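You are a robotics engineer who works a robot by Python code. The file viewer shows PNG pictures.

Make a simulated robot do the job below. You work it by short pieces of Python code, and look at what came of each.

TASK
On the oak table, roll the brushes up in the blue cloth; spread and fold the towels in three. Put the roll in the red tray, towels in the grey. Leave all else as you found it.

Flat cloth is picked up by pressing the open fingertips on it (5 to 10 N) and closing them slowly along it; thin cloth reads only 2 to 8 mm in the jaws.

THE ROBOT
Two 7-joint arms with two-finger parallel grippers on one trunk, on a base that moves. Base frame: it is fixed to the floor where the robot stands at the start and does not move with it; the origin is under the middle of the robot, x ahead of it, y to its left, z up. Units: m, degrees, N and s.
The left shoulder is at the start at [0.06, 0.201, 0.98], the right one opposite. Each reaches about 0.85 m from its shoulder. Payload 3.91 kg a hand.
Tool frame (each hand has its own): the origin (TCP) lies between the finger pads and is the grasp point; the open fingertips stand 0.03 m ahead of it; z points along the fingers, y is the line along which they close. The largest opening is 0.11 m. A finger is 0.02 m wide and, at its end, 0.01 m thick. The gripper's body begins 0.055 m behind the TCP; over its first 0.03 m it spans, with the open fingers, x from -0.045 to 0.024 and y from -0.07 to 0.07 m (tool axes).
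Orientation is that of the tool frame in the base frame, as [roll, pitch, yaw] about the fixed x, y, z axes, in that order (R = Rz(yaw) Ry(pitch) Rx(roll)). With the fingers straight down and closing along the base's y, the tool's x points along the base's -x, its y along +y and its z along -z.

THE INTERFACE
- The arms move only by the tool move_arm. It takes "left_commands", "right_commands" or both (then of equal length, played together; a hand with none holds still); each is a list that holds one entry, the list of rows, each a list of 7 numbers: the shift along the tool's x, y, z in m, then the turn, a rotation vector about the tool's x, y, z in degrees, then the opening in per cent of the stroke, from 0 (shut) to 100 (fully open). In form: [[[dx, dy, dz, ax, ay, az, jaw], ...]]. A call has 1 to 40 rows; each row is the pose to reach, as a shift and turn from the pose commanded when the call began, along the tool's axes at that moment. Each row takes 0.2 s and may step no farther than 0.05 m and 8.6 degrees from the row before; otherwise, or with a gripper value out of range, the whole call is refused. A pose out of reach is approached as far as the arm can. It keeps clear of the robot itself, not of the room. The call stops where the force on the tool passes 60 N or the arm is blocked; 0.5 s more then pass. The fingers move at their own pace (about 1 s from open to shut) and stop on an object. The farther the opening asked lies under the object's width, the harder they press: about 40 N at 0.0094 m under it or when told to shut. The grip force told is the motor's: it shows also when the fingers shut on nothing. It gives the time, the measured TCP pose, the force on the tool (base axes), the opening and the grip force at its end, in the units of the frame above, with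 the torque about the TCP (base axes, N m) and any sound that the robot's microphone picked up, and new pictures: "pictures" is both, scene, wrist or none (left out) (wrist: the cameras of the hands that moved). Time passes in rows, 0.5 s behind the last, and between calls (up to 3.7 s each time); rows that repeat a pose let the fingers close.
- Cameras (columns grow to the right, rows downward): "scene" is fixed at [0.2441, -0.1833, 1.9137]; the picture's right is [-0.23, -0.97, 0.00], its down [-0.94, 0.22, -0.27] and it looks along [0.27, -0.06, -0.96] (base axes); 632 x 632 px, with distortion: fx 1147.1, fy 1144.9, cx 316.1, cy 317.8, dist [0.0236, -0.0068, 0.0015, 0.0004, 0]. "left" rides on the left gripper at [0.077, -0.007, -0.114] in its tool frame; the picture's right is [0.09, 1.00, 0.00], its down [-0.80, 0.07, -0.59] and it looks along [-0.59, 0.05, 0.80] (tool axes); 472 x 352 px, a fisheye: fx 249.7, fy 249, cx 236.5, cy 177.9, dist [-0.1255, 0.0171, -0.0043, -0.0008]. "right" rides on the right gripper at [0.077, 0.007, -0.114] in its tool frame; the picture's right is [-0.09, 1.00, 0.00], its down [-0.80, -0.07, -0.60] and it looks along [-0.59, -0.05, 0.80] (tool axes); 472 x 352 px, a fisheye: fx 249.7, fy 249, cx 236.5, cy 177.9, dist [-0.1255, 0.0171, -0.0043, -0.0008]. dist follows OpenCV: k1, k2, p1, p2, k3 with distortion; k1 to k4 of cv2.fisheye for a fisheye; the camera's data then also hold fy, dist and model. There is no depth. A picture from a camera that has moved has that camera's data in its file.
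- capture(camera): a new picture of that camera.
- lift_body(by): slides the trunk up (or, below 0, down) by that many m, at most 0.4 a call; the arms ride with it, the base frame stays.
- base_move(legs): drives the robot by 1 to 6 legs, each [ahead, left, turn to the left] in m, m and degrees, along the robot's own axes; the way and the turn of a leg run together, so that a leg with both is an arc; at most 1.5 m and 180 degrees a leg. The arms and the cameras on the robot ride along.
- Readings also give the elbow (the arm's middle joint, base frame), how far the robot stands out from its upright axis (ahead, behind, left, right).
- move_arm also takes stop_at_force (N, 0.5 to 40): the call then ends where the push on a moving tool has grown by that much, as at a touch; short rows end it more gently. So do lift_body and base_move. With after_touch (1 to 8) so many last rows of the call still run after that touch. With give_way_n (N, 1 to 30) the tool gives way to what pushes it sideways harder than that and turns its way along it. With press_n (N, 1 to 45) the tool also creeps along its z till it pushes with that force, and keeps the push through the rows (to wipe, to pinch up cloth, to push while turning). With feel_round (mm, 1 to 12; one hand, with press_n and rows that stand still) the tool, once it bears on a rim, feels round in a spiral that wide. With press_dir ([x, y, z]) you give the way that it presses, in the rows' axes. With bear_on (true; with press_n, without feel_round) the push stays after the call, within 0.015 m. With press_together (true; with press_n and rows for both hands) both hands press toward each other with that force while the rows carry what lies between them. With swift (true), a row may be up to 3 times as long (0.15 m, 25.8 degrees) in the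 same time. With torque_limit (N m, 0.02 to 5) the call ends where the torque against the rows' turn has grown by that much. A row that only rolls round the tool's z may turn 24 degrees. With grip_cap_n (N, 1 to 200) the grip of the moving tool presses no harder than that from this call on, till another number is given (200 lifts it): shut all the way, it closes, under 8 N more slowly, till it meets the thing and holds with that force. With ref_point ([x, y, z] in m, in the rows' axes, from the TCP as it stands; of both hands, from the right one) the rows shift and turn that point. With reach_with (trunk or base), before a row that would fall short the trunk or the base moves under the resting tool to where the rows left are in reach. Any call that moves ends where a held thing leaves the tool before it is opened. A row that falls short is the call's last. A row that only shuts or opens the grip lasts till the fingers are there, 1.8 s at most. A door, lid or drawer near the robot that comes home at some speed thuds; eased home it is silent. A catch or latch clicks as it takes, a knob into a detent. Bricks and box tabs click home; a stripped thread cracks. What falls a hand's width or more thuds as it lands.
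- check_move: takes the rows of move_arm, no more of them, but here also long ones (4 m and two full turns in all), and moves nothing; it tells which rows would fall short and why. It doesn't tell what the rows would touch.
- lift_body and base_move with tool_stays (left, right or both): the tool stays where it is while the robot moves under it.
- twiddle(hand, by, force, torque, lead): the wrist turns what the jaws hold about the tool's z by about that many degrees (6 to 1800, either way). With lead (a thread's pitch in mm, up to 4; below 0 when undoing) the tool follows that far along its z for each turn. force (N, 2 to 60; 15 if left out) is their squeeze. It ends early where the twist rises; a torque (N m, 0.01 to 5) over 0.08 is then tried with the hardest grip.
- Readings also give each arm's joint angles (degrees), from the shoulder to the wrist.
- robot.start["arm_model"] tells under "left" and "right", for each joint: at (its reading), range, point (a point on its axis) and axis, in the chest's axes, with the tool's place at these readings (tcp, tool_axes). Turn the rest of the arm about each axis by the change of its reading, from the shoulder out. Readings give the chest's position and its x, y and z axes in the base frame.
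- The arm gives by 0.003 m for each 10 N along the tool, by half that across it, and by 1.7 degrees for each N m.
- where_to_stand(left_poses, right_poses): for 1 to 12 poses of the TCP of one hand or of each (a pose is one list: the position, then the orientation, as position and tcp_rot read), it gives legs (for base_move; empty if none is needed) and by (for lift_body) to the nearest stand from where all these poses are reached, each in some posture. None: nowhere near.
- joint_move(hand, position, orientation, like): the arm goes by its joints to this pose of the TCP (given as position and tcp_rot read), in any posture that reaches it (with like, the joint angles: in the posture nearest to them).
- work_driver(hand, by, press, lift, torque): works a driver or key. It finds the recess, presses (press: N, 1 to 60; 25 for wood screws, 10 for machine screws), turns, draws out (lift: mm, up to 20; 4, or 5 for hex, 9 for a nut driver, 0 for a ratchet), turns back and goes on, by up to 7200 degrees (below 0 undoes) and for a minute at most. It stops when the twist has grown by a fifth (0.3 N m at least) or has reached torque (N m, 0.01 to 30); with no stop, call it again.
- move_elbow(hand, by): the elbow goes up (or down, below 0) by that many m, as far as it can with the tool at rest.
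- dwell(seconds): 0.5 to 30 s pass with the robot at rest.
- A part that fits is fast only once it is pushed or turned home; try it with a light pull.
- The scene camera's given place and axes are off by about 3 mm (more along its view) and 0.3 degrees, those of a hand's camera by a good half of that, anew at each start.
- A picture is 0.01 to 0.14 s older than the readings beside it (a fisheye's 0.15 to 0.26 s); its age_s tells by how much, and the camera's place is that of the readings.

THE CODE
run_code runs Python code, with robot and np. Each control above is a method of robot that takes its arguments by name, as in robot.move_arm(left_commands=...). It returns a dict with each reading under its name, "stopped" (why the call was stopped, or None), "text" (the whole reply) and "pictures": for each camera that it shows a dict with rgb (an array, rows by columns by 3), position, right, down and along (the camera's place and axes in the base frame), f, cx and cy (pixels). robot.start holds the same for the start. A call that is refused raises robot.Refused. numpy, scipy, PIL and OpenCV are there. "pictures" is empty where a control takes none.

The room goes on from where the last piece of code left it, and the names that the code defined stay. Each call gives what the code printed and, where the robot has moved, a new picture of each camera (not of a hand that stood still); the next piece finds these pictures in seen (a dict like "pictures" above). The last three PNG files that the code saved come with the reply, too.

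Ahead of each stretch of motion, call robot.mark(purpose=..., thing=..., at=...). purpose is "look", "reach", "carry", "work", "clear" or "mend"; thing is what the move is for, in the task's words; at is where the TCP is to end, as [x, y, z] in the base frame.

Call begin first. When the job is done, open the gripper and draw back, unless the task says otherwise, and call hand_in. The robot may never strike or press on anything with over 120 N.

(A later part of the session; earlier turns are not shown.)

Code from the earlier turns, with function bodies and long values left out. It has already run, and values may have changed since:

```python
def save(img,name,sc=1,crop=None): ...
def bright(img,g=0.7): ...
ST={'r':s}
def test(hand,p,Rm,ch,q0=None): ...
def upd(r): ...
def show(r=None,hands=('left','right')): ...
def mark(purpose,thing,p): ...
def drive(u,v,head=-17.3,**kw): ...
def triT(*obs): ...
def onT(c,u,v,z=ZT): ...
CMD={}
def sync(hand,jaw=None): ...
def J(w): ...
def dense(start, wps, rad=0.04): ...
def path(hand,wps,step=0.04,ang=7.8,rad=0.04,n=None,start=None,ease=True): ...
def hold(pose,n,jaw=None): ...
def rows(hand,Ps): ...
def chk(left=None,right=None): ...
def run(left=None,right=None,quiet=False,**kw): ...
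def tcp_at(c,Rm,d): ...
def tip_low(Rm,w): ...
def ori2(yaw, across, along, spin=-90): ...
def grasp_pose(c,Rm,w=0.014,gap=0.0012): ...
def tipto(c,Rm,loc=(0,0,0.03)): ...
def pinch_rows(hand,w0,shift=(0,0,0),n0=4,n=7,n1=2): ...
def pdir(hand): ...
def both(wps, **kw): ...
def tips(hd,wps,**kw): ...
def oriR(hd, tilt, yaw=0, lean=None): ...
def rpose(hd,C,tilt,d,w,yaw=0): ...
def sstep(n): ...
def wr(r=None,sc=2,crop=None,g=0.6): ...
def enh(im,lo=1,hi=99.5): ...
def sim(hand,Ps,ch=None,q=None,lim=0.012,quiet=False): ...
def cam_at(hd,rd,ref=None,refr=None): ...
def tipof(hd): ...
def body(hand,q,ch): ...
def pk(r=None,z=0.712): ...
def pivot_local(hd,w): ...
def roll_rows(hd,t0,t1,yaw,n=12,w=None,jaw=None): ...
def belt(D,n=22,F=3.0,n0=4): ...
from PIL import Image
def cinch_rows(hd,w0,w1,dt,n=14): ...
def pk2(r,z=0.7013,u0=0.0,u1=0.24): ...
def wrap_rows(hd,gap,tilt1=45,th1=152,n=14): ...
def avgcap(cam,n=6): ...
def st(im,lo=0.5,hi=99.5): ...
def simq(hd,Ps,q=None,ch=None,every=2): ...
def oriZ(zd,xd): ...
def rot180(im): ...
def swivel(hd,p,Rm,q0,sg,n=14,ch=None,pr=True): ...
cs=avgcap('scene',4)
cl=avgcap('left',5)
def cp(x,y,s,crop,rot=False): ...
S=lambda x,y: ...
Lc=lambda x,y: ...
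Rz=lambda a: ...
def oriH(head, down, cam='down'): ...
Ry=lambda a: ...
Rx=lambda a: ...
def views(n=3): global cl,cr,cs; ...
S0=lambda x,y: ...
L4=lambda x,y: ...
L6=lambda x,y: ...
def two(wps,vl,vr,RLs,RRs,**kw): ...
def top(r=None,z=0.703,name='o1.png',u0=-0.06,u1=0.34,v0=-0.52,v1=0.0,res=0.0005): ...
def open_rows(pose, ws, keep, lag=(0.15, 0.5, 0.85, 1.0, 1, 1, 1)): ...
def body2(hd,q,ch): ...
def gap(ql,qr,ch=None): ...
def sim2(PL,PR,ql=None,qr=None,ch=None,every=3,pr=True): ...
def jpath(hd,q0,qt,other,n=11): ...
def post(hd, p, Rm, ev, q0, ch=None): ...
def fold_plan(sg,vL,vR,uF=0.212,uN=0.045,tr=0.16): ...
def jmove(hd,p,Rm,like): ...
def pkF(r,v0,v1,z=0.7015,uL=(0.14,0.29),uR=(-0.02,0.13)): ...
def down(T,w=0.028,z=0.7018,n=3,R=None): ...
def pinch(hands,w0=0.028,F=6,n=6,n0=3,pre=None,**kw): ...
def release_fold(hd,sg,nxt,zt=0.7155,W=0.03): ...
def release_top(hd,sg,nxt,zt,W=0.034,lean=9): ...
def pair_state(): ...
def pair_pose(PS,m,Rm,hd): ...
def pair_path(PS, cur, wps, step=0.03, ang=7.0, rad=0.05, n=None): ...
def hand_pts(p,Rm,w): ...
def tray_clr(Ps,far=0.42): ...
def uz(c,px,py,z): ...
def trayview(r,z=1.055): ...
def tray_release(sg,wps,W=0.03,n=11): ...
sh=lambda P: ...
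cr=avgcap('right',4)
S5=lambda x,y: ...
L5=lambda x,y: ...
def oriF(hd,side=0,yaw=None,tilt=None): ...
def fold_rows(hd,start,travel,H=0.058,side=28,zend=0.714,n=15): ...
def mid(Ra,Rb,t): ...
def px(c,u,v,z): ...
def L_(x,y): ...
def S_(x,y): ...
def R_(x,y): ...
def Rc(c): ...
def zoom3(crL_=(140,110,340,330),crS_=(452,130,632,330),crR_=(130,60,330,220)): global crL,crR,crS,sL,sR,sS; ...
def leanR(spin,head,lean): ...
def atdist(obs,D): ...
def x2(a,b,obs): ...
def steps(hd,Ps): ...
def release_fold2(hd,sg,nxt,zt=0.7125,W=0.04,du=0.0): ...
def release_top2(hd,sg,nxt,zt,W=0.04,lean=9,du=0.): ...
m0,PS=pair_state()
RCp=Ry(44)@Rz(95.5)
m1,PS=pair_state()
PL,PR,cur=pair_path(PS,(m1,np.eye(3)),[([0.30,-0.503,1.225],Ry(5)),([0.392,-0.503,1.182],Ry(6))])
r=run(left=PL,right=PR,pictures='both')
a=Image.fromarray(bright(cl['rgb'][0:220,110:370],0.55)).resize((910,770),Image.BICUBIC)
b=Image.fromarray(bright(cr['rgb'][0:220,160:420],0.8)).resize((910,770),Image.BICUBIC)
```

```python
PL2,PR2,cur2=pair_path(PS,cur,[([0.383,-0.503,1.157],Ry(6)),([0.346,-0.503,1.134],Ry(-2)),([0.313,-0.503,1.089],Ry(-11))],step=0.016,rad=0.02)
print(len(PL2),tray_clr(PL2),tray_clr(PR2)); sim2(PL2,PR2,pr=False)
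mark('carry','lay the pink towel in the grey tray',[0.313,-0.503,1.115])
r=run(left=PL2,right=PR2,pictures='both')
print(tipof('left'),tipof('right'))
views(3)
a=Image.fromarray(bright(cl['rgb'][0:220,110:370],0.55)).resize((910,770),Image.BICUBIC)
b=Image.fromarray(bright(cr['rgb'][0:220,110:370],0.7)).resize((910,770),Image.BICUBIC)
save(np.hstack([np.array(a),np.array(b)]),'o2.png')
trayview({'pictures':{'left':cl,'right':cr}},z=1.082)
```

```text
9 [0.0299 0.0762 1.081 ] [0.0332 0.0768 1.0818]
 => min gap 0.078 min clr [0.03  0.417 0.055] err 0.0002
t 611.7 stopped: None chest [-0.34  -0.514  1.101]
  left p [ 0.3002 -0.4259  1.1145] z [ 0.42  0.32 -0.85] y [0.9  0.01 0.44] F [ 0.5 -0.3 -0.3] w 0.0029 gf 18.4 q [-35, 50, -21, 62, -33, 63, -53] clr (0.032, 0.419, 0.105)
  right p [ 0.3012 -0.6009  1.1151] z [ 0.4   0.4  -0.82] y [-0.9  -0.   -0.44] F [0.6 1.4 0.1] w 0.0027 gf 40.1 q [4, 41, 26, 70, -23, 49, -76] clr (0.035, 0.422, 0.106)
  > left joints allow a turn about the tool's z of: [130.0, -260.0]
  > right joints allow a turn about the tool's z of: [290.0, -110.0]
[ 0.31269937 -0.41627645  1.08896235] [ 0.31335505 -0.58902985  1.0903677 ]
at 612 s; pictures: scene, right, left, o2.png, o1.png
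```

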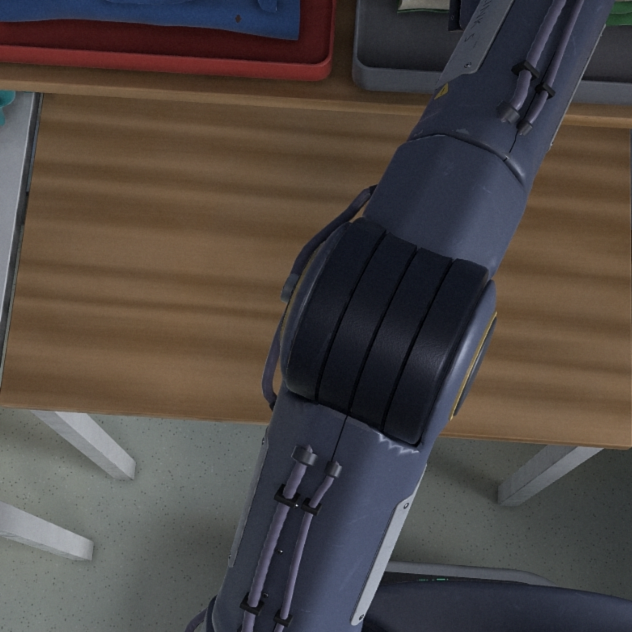

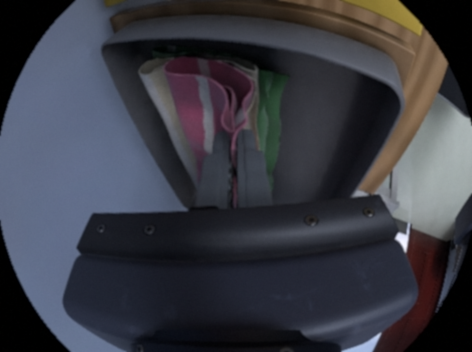

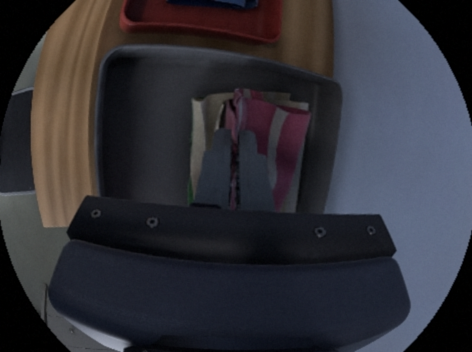

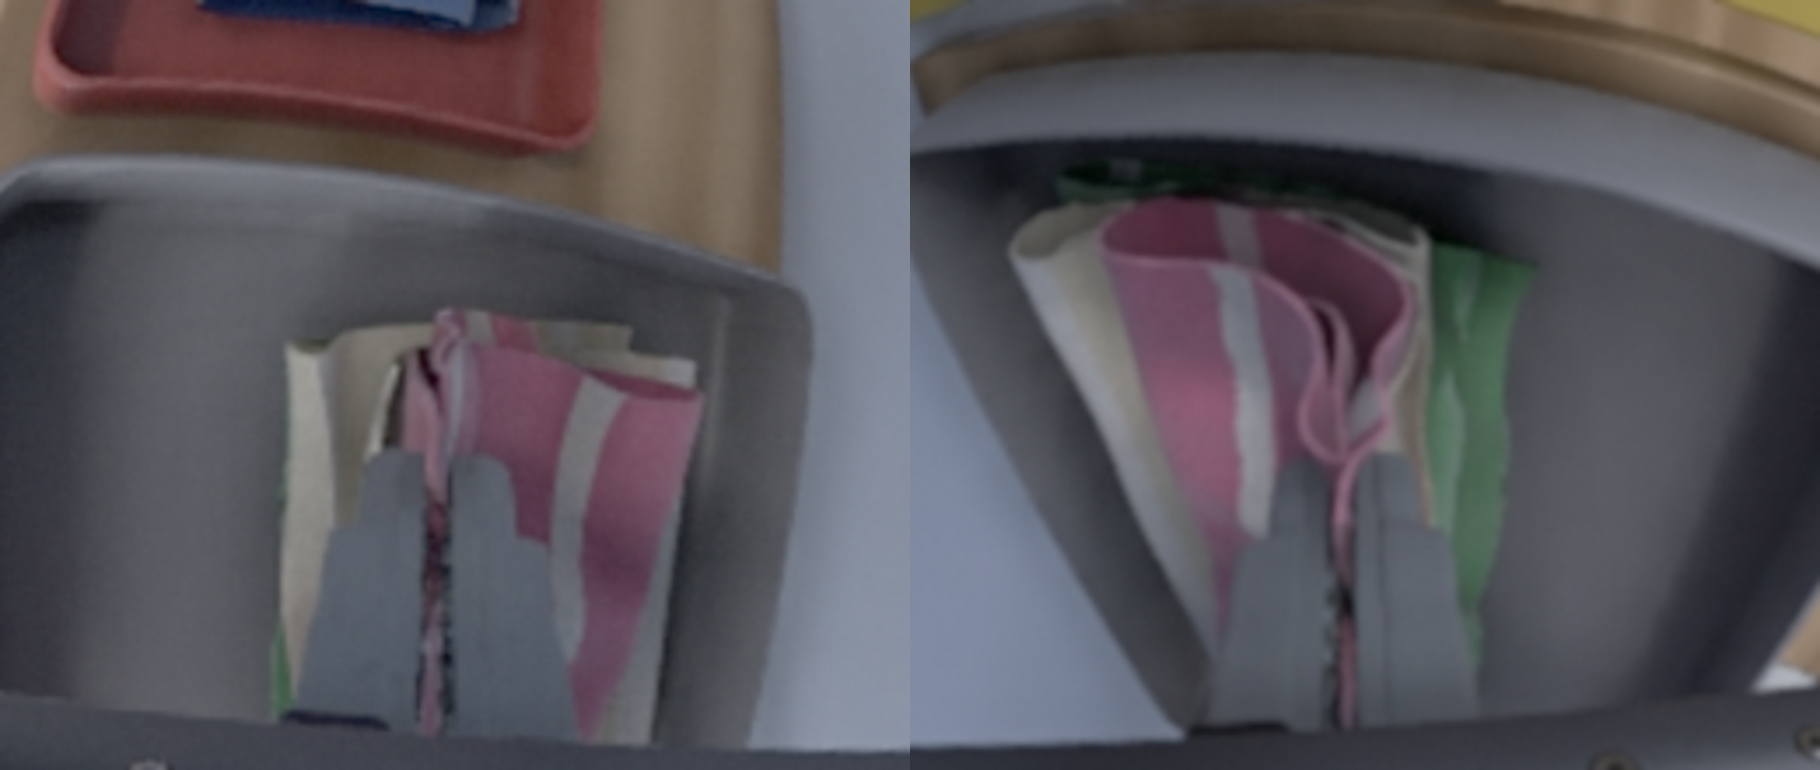

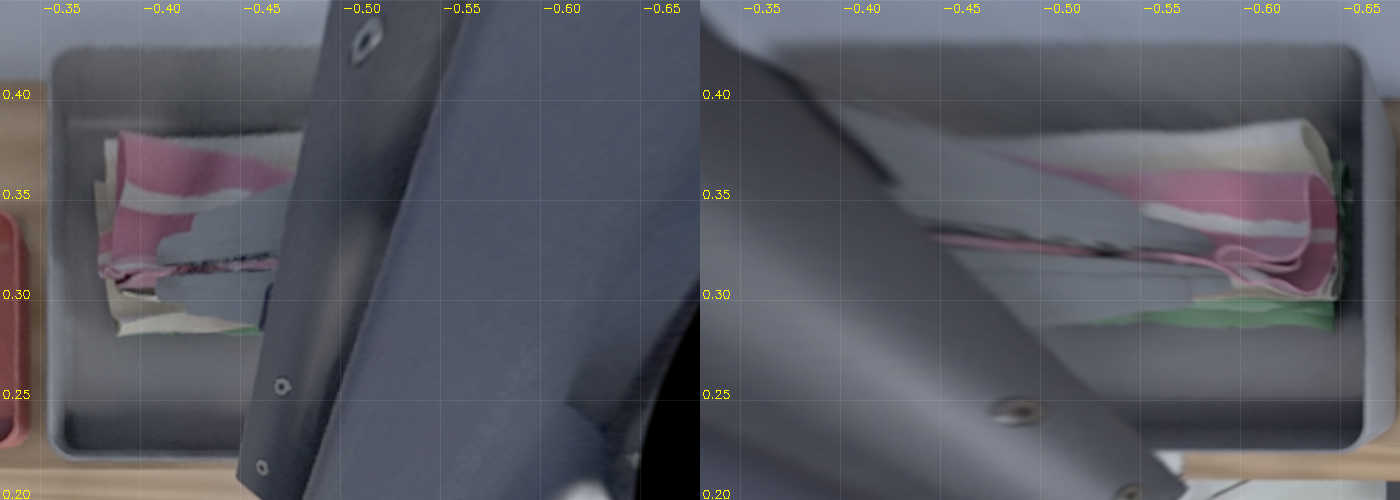

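```python
PLa,PRa,cura=pair_path(PS,cur2,[([0.298,-0.503,1.125],Ry(-13)),([0.305,-0.503,1.185],Ry(-17))],step=0.02,rad=0.02)
PLb,PRb,curb=pair_path(PS,cura,[([0.309,-0.503,1.156],Ry(-17)),([0.347,-0.503,1.138],Ry(-17)),([0.380,-0.503,1.096],Ry(-16))],step=0.016,rad=0.02)
for A,B in ((PLa,PRa),(PLb,PRb)): print(len(A),tray_clr(A),tray_clr(B))
ql,qr=sim2(PLa+PLb,PRa+PRb,every=4); chk(PLa+PLb,PRa+PRb)
print(PLb[-1][1][:,2].round(2),[round(float(hand_pts(P[-1][0],P[-1][1],0.003)[:,0].max()),3) for P in (PLb,PRb)])
```

```text
7 [0.0396 0.101  1.0899] [0.0429 0.1006 1.0907]
9 [0.0764 0.0309 1.0887] [0.0782 0.0306 1.0894]
0 L [-35, 49, -21, 61, -33, 65, -54] (0.04, 0.427, 0.106) R [4, 41, 26, 69, -22, 50, -77] (0.043, 0.43, 0.107) gap 0.078 err 0.0002
4 L [-35, 50, -19, 46, -30, 81, -63] (0.114, 0.43, 0.106) R [0, 41, 27, 56, -20, 67, -75] (0.118, 0.432, 0.107) gap 0.076 err 0.0
8 L [-33, 52, -18, 42, -29, 83, -65] (0.112, 0.43, 0.097) R [-1, 43, 27, 53, -20, 69, -76] (0.115, 0.432, 0.097) gap 0.076 err 0.0
12 L [-27, 63, -17, 27, -28, 84, -68] (0.083, 0.43, 0.048) R [-2, 53, 26, 40, -22, 70, -80] (0.086, 0.432, 0.049) gap 0.075 err 0.0
15 L [-25, 69, -17, 21, -27, 83, -69] (0.076, 0.428, 0.029) R [-2, 58, 26, 36, -22, 69, -82] (0.078, 0.432, 0.029) gap 0.075 err 0.0001
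 => min gap 0.075 min clr [0.04  0.427 0.029] err 0.0002
 sim left 16 rows; min clr shelf/table/wall [0.04  0.427 0.029] at [ 0  0 15] err 0.0002 q [-25, 69, -17, 21, -27, 83, -69]
 sim right 16 rows; min clr shelf/table/wall [0.043 0.43  0.029] at [ 0  0 15] err 0.0002 q [-2, 58, 26, 36, -22, 69, -82]
 check: every row is in reach
[ 0.34  0.31 -0.88] [0.421, 0.421]
at 612 s; pictures: scene
```

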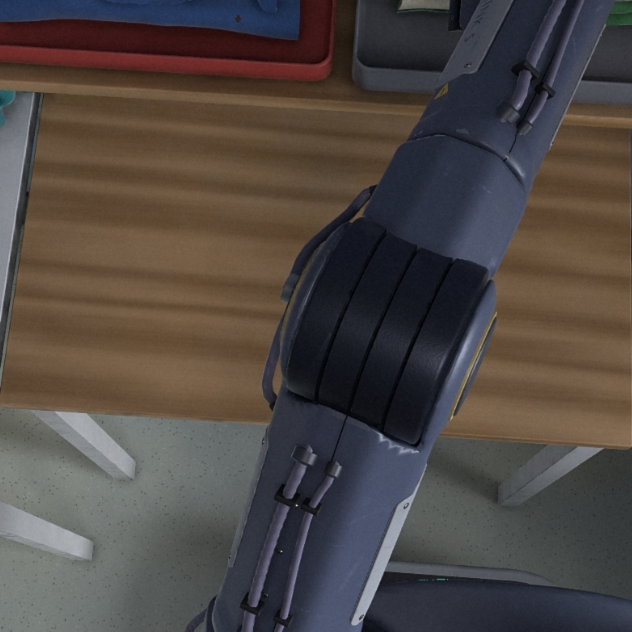

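```python
PLa,PRa,cura=pair_path(PS,cur2,[([0.298,-0.503,1.125],Ry(-12)),([0.303,-0.503,1.185],Ry(-14))],step=0.02,rad=0.02)
mark('mend','pink towel: lift to lay it with the flap on top',[0.292,-0.503,1.21])
r=run(left=PLa,right=PRa,pictures='both')
print(tipof('left'),tipof('right'))
views(4)
a=Image.fromarray(bright(cl['rgb'][0:220,110:370],0.55)).resize((910,770),Image.BICUBIC)
b=Image.fromarray(bright(cr['rgb'][0:220,110:370],0.7)).resize((910,770),Image.BICUBIC)
save(np.hstack([np.array(a),np.array(b)]),'o2.png')
trayview({'pictures':{'left':cl,'right':cr}},z=1.075)
```

```text
t 613.6 stopped: None chest [-0.34  -0.514  1.101]
  left p [ 0.2906 -0.4253  1.21  ] z [ 0.38  0.31 -0.87] y [0.92 0.01 0.4 ] F [ 0.2 -0.4 -0.5] w 0.0029 gf 18.3 q [-36, 48, -19, 47, -30, 80, -63] clr (0.132, 0.43, 0.112)
  right p [ 0.2929 -0.6009  1.2111] z [ 0.35  0.4  -0.84] y [-0.92 -0.   -0.39] F [0.5 1.5 0.2] w 0.0027 gf 40.4 q [-2, 39, 27, 55, -20, 68, -75] clr (0.135, 0.432, 0.11)
  > left joints allow a turn about the tool's z of: [110.0, -250.0]
  > right joints allow a turn about the tool's z of: [270.0, -110.0]
[ 0.30195024 -0.41612148  1.1837851 ] [ 0.30358001 -0.58876951  1.18579663]
at 614 s; pictures: scene, right, left, o2.png, o1.png
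```

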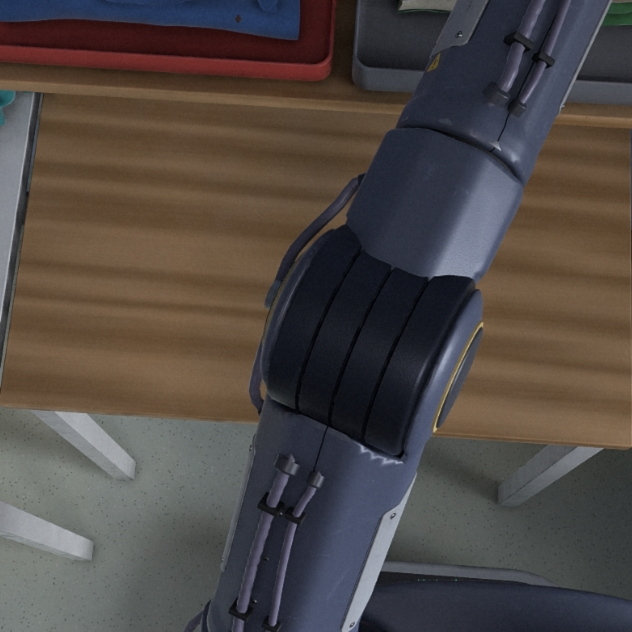

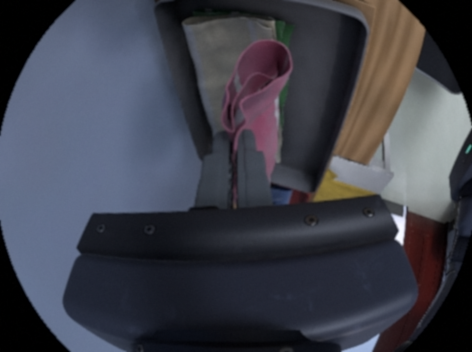

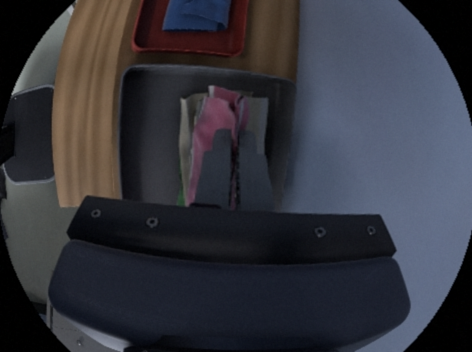

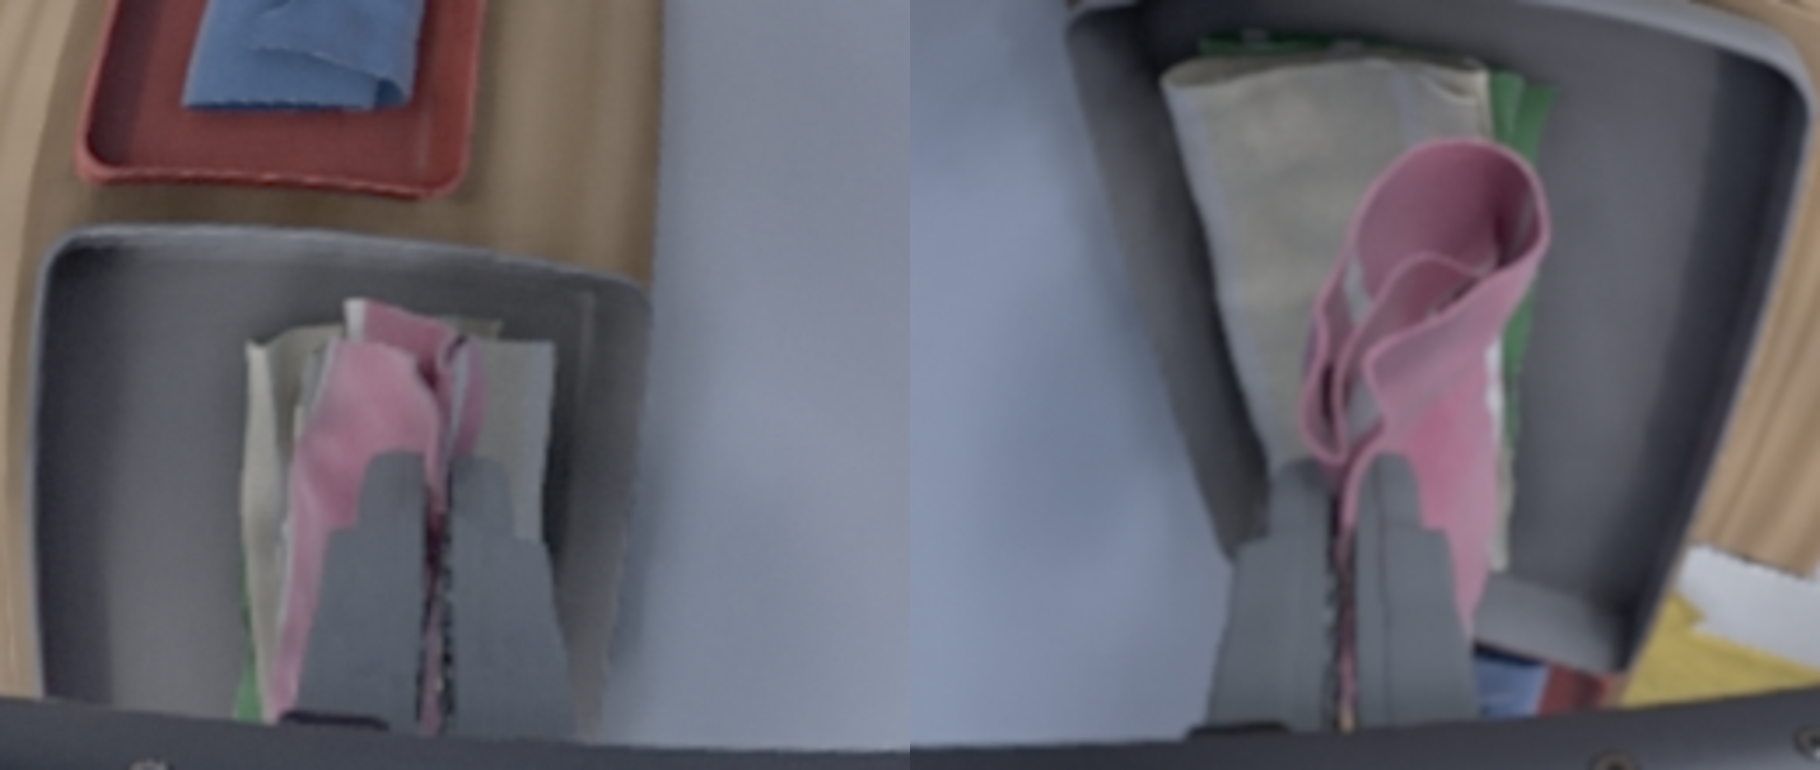

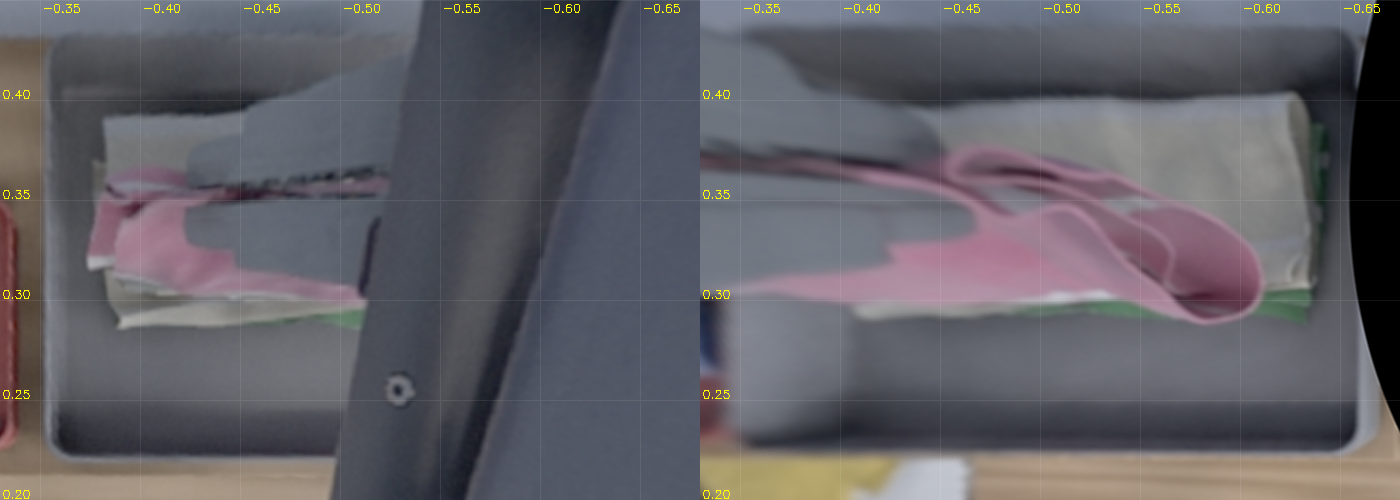

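```python
PLb,PRb,curb=pair_path(PS,cura,[([0.316,-0.503,1.160],Ry(-14)),([0.350,-0.503,1.139],Ry(-14)),([0.381,-0.503,1.097],Ry(-13))],step=0.016,rad=0.02)
print(len(PLb),tray_clr(PLb),tray_clr(PRb)); sim2(PLb,PRb,pr=False); chk(PLb,PRb)
mark('carry','lay the pink towel in the grey tray',[0.37,-0.503,1.123])
r=run(left=PLb,right=PRb,pictures='both')
print(tipof('left'),tipof('right'))
views(4)
a=Image.fromarray(bright(cl['rgb'][0:220,110:370],0.55)).resize((910,770),Image.BICUBIC)
b=Image.fromarray(bright(cr['rgb'][0:220,140:400],0.7)).resize((910,770),Image.BICUBIC)
save(np.hstack([np.array(a),np.array(b)]),'o2.png')
trayview({'pictures':{'left':cl,'right':cr}},z=1.085)
```

```text
9 [0.0737 0.0305 1.0893] [0.0752 0.0303 1.09  ]
 => min gap 0.075 min clr [0.074 0.428 0.032] err 0.0001
 sim left 9 rows; min clr shelf/table/wall [0.074 0.428 0.032] at [7 8 8] err 0.0 q [-26, 65, -18, 29, -29, 77, -65]
 sim right 9 rows; min clr shelf/table/wall [0.075 0.431 0.033] at [7 8 8] err 0.0001 q [-1, 56, 26, 41, -22, 64, -82]
 check: every row is in reach
t 616.2 stopped: None chest [-0.34  -0.514  1.101]
  left p [ 0.3703 -0.4259  1.1225] z [ 0.39  0.32 -0.87] y [0.91 0.01 0.41] F [ 0.2 -0.4  0. ] w 0.0029 gf 18.6 q [-26, 65, -17, 29, -29, 78, -65] clr (0.074, 0.429, 0.033)
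  right p [ 0.37   -0.6019  1.1235] z [ 0.37  0.4  -0.84] y [-0.91 -0.02 -0.41] F [0.3 1.4 0.3] w 0.0027 gf 40.4 q [-1, 55, 25, 42, -22, 64, -82] clr (0.075, 0.432, 0.034)
  > left joints allow a turn about the tool's z of: [110.0, -250.0]
  > right joints allow a turn about the tool's z of: [270.0, -100.0]
[ 0.38192766 -0.41638252  1.09654295] [ 0.38118021 -0.58985271  1.09838699]
at 616 s; pictures: scene, right, left, o2.png, o1.png
```

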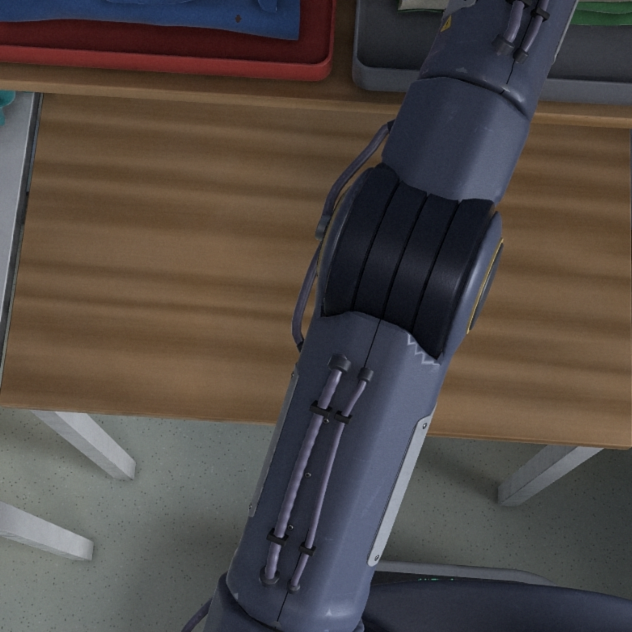

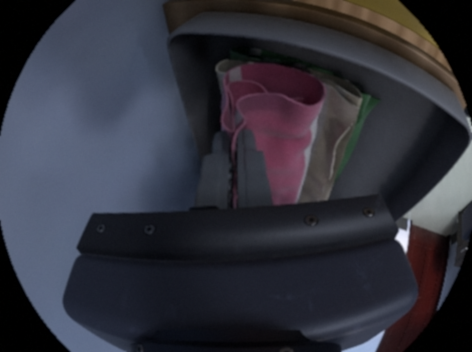

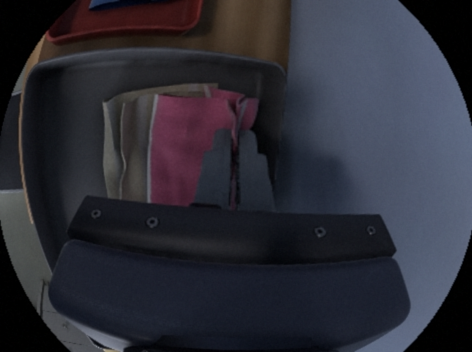

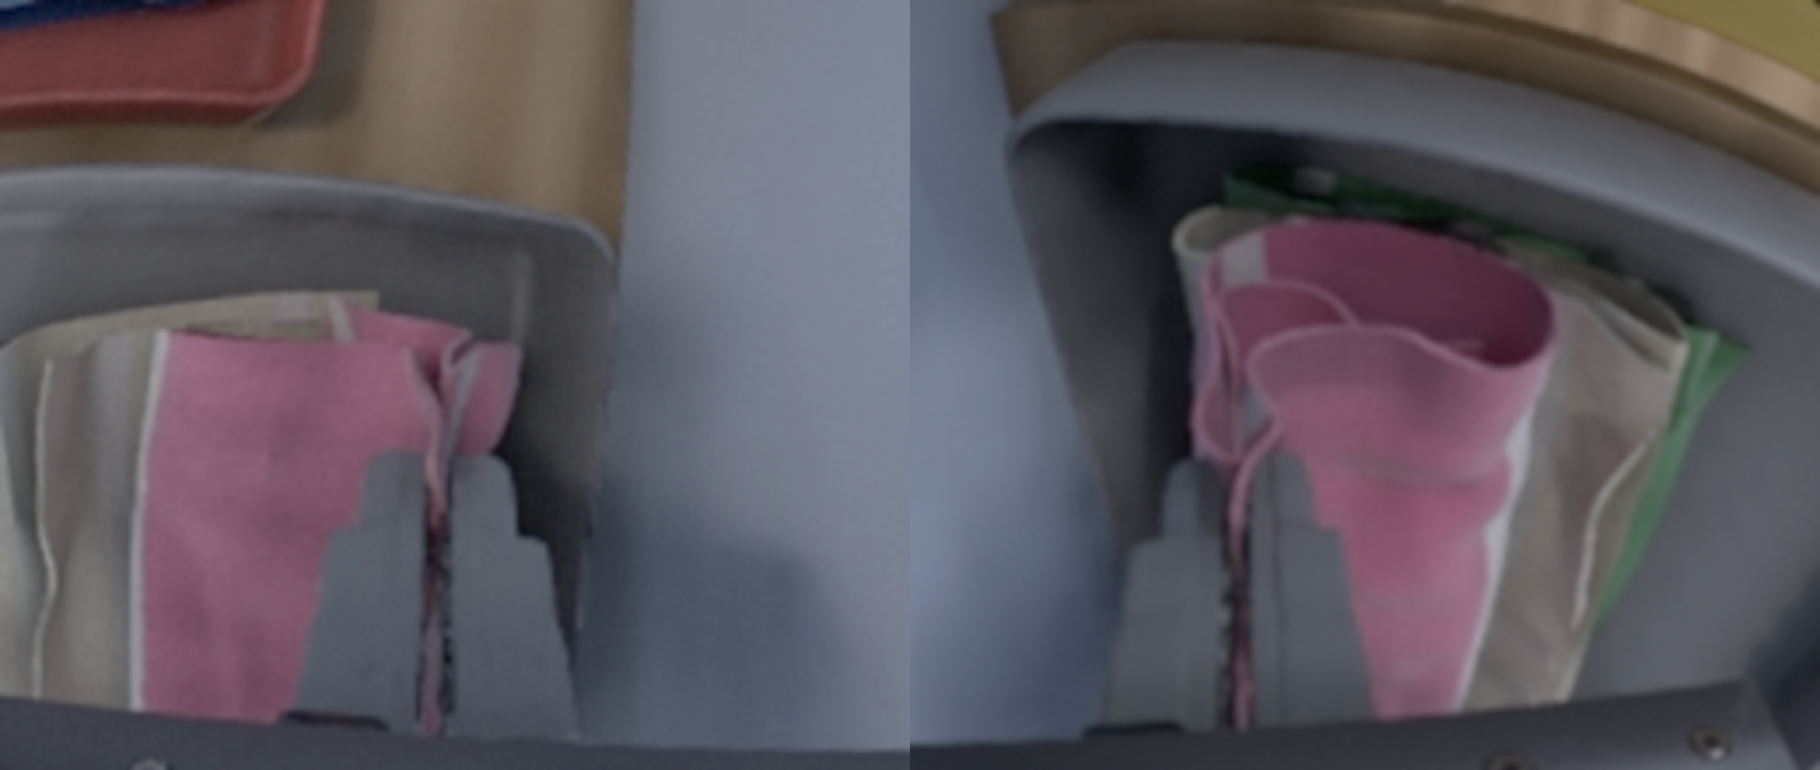

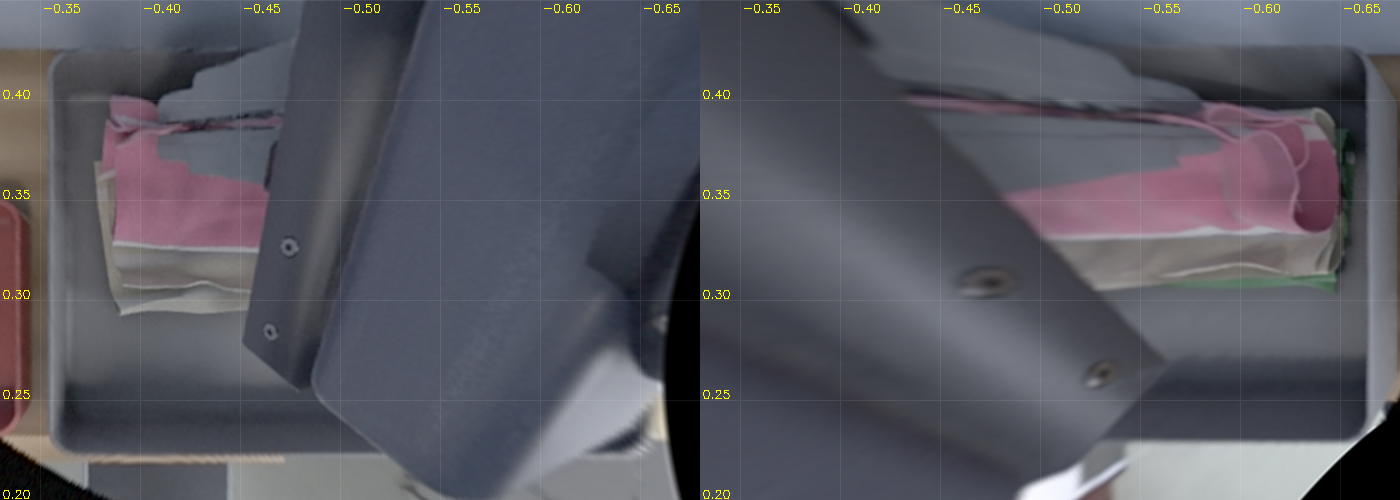

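```python
P1L,P1R,c1=pair_path(PS,curb,[([0.345,-0.503,1.147],Ry(-14)),([0.312,-0.503,1.164],Ry(-14)),([0.287,-0.503,1.164],Ry(-14))],step=0.018,rad=0.02)
P2L,P2R,c2=pair_path(PS,c1,[([0.297,-0.503,1.153],Ry(-14)),([0.333,-0.503,1.134],Ry(-14)),([0.370,-0.503,1.095],Ry(-13))],step=0.016,rad=0.015)
PL,PR=P1L+P2L,P1R+P2R
print(len(PL),tray_clr(PL),tray_clr(PR)); sim2(PL,PR,pr=False); chk(PL,PR)
mark('mend','pink towel: lay it 2 cm nearer, square on the stack',[0.359,-0.503,1.121])
r=run(left=PL,right=PR,pictures='both')
print(tipof('left'),tipof('right'))
views(4)
a=Image.fromarray(bright(cl['rgb'][0:220,110:370],0.55)).resize((910,770),Image.BICUBIC)
b=Image.fromarray(bright(cr['rgb'][0:220,140:400],0.7)).resize((910,770),Image.BICUBIC)
save(np.hstack([np.array(a),np.array(b)]),'o2.png')
trayview({'pictures':{'left':cl,'right':cr}},z=1.085)
```

```text
18 [0.0635 0.0381 1.0873] [0.0653 0.038  1.088 ]
 => min gap 0.075 min clr [0.063 0.426 0.037] err 0.0001
 sim left 18 rows; min clr shelf/table/wall [0.063 0.426 0.037] at [16 17  0] err 0.0001 q [-28, 62, -18, 36, -30, 74, -63]
 sim right 18 rows; min clr shelf/table/wall [0.065 0.429 0.038] at [16 17  0] err 0.0001 q [0, 53, 25, 47, -22, 61, -81]
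 check: every row is in reach
t 620.7 stopped: None chest [-0.34  -0.514  1.101]
  left p [ 0.3575 -0.4257  1.1206] z [ 0.39  0.32 -0.86] y [0.91 0.01 0.42] F [ 0.1 -0.4 -0.2] w 0.0029 gf 18.3 q [-28, 61, -18, 38, -30, 74, -62] clr (0.063, 0.428, 0.046)
  right p [ 0.3588 -0.6014  1.1206] z [ 0.38  0.4  -0.84] y [-0.91 -0.   -0.41] F [0.5 1.4 0.4] w 0.0027 gf 40.5 q [0, 52, 25, 48, -22, 60, -80] clr (0.065, 0.431, 0.046)
  > left joints allow a turn about the tool's z of: [110.0, -250.0]
  > right joints allow a turn about the tool's z of: [270.0, -100.0]
[ 0.36925409 -0.41620797  1.09468935] [ 0.37003348 -0.58944754  1.09549947]
at 621 s; pictures: scene, right, left, o2.png, o1.png
```

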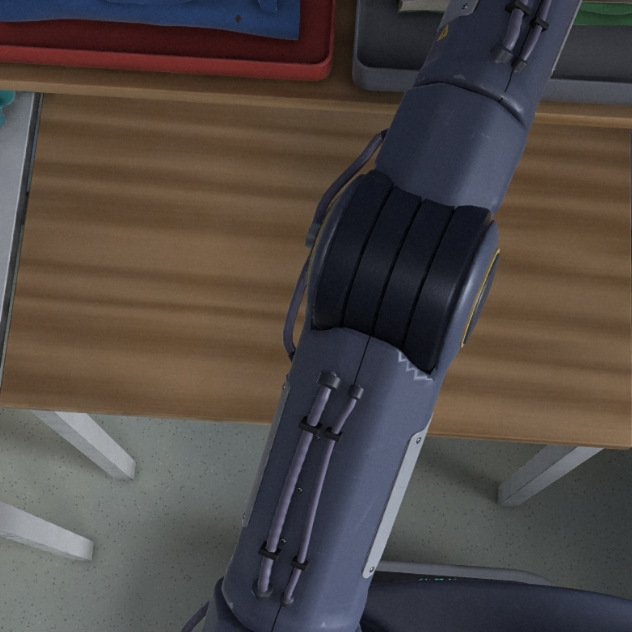

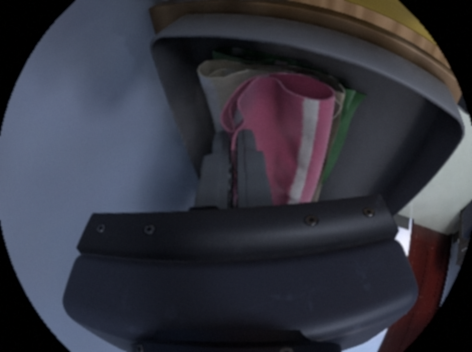

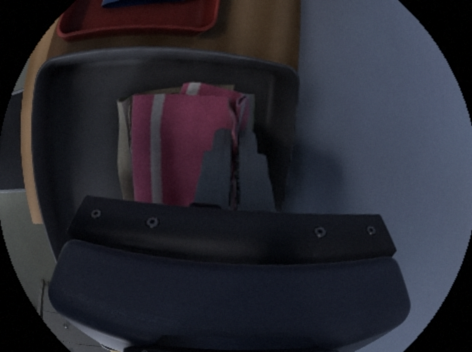

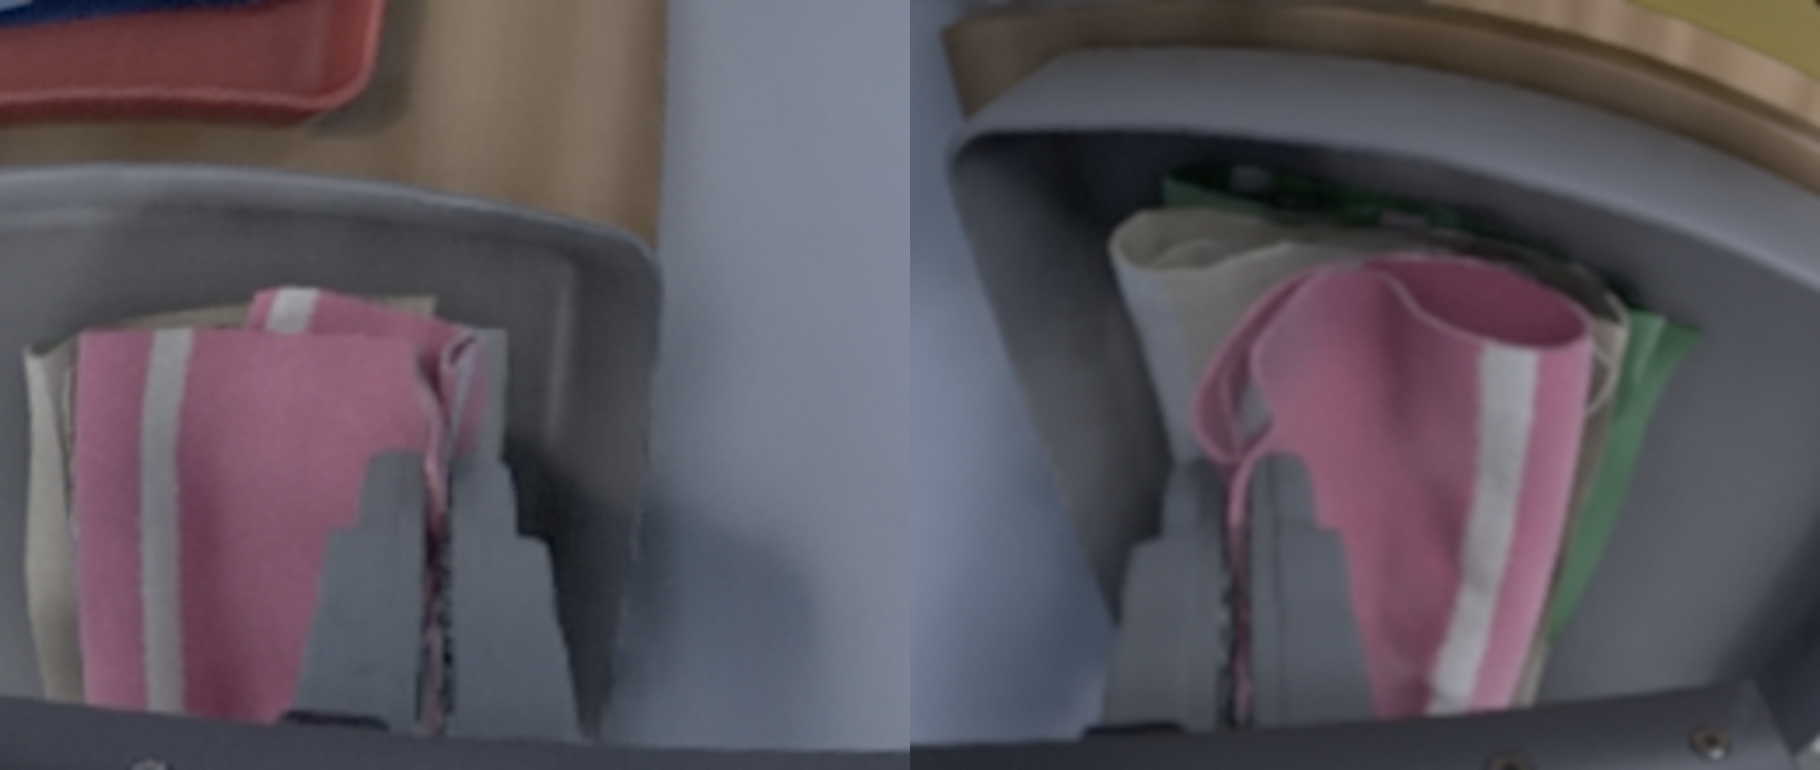

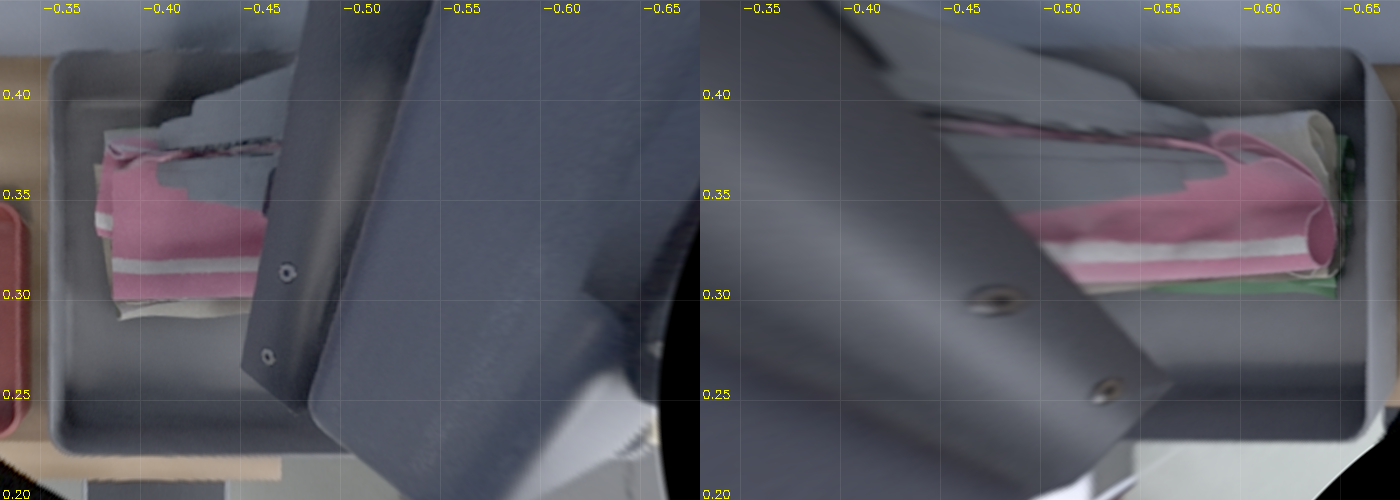

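```python
PP={}
for hd in ('left','right'):
    p,Rm,_=CMD[hd]; t0=tipof(hd); W_=0.028
    A=open_rows([p,Rm,0],(0.014,W_*0.85,W_,W_),[1,0,0])
    for k,dz in zip(A,(0.001,0.005,0.008,0.009)): k[0]=k[0]+[0,0,dz]
    A+=tips(hd,[([0.382,t0[1],1.102],Ry(6)@Rm,None),([0.405,t0[1],1.104],Ry(14)@Rm,None),([0.395,t0[1],1.145],Ry(16)@Rm,None),([0.30,t0[1],1.195],Ry(17)@Rm,None),([0.20,t0[1],1.21],Ry(17)@Rm,None)],start=A[-1],rad=0.008,step=0.022,n=16); PP[hd]=A
PL,PR=PP['left'],PP['right']; print(len(PL),len(PR),tray_clr(PL),tray_clr(PR))
for P in (PL,PR): print([(round(float((p+Rm[:,2]*0.03)[0]),3),round(float(p[2]+tip_low(Rm,j*0.0011)),3),round(float(hand_pts(p,Rm,j*0.0011)[:,0].max()),3)) for p,Rm,j in P[:12]])
sim2(PL,PR,pr=False); chk(PL,PR)
```

```text
20 20 [0.0561 0.0275 1.0848] [0.0583 0.0264 1.085 ]
[(0.367, 1.085, 0.404), (0.363, 1.085, 0.399), (0.358, 1.085, 0.395), (0.357, 1.085, 0.393), (0.369, 1.086, 0.401), (0.391, 1.087, 0.413), (0.403, 1.096, 0.423), (0.398, 1.115, 0.418), (0.388, 1.131, 0.408), (0.37, 1.14, 0.39), (0.353, 1.149, 0.373), (0.335, 1.158, 0.355)]
[(0.368, 1.085, 0.404), (0.364, 1.085, 0.4), (0.359, 1.085, 0.395), (0.357, 1.085, 0.393), (0.369, 1.086, 0.401), (0.391, 1.086, 0.414), (0.403, 1.096, 0.424), (0.398, 1.115, 0.419), (0.387, 1.131, 0.408), (0.37, 1.14, 0.391), (0.352, 1.149, 0.373), (0.335, 1.158, 0.356)]
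 => min gap 0.075 min clr [0.056 0.42  0.034] err 0.0001
 sim left 20 rows; min clr shelf/table/wall [0.056 0.42  0.034] at [3 5 6] err 0.0001 q [-60, 25, -30, 88, -48, 62, -35]
 sim right 20 rows; min clr shelf/table/wall [0.058 0.421 0.035] at [3 5 6] err 0.0001 q [4, 12, 29, 96, -19, 37, -73]
 check: every row is in reach
at 621 s; pictures: scene
```

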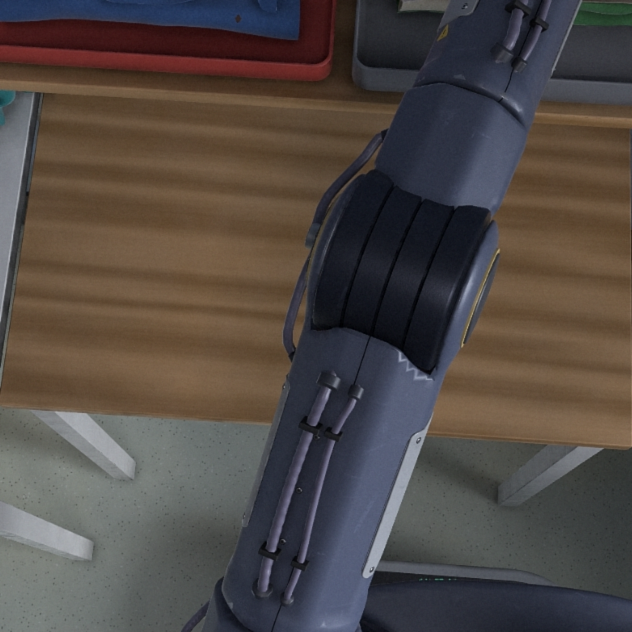

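```python
PP={}
for hd in ('left','right'):
    p,Rm,_=CMD[hd]; t0=tipof(hd); W_=0.028
    A=open_rows([p,Rm,0],(0.014,W_*0.85,W_,W_),[1,0,0])
    for k,dz in zip(A,(0.001,0.005,0.008,0.009)): k[0]=k[0]+[0,0,dz]
    for u_,z_,dt in ((0.367,1.1035,2),(0.381,1.103,6),(0.395,1.1035,10),(0.405,1.105,14)):
        R2=Ry(dt)@Rm; A.append([tipto([u_,t0[1],z_],R2),R2,J(W_)])
    A+=tips(hd,[([0.400,t0[1],1.145],Ry(16)@Rm,None),([0.32,t0[1],1.19],Ry(16)@Rm,None),([0.23,t0[1],1.205],Ry(16)@Rm,None)],start=A[-1],rad=0.015,step=0.026,n=10); PP[hd]=A
PL,PR=PP['left'],PP['right']; print(len(PL),len(PR),tray_clr(PL),tray_clr(PR),max(hand_pts(p,Rm,j*0.0011)[:,0].max() for p,Rm,j in PL+PR))
chk(PL,PR)
mark('clear','pink towel in the grey tray',PL[-1][0])
r=run(left=PL,right=PR,pictures='both')
views(5)
trayview({'pictures':{'left':cl,'right':cr}},z=1.082)
a=Image.fromarray(bright(cl['rgb'][40:220,170:350],0.55)).resize((900,900),Image.BICUBIC)
b=Image.fromarray(bright(cr['rgb'][0:180,130:310],0.7)).resize((900,900),Image.BICUBIC)
save(np.hstack([np.array(a),np.array(b)]),'o2.png')
```

```text
18 18 [0.0561 0.0278 1.0848] [0.0583 0.0269 1.085 ] 0.42634076402331333
 sim left 18 rows; min clr shelf/table/wall [0.056 0.414 0.031] at [3 7 7] err 0.0002 q [-55, 30, -29, 82, -46, 61, -39]
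 sim right 18 rows; min clr shelf/table/wall [0.058 0.416 0.032] at [3 7 7] err 0.0002 q [4, 17, 28, 90, -20, 39, -74]
 check: every row is in reach
t 624.8 stopped: None chest [-0.341 -0.514  1.101]
  left p [ 0.2109 -0.425   1.226 ] z [ 0.62  0.32 -0.72] y [0.76 0.   0.65] F [ 0.7 -0.2 -0.3] w 0.0279 gf 0.2 q [-55, 29, -29, 83, -46, 60, -39] clr (0.149, 0.43, 0.213)
  right p [ 0.2121 -0.6021  1.2262] z [ 0.59  0.41 -0.7 ] y [-0.76 -0.   -0.64] F [0.7 1.6 0. ] w 0.0277 gf 0.1 q [5, 18, 30, 90, -20, 39, -74] clr (0.152, 0.432, 0.212)
  > left joints allow a turn about the tool's z of: [140.0, -280.0]
  > right joints allow a turn about the tool's z of: [300.0, -120.0]
at 625 s; pictures: scene, right, left, o1.png, o2.png
```

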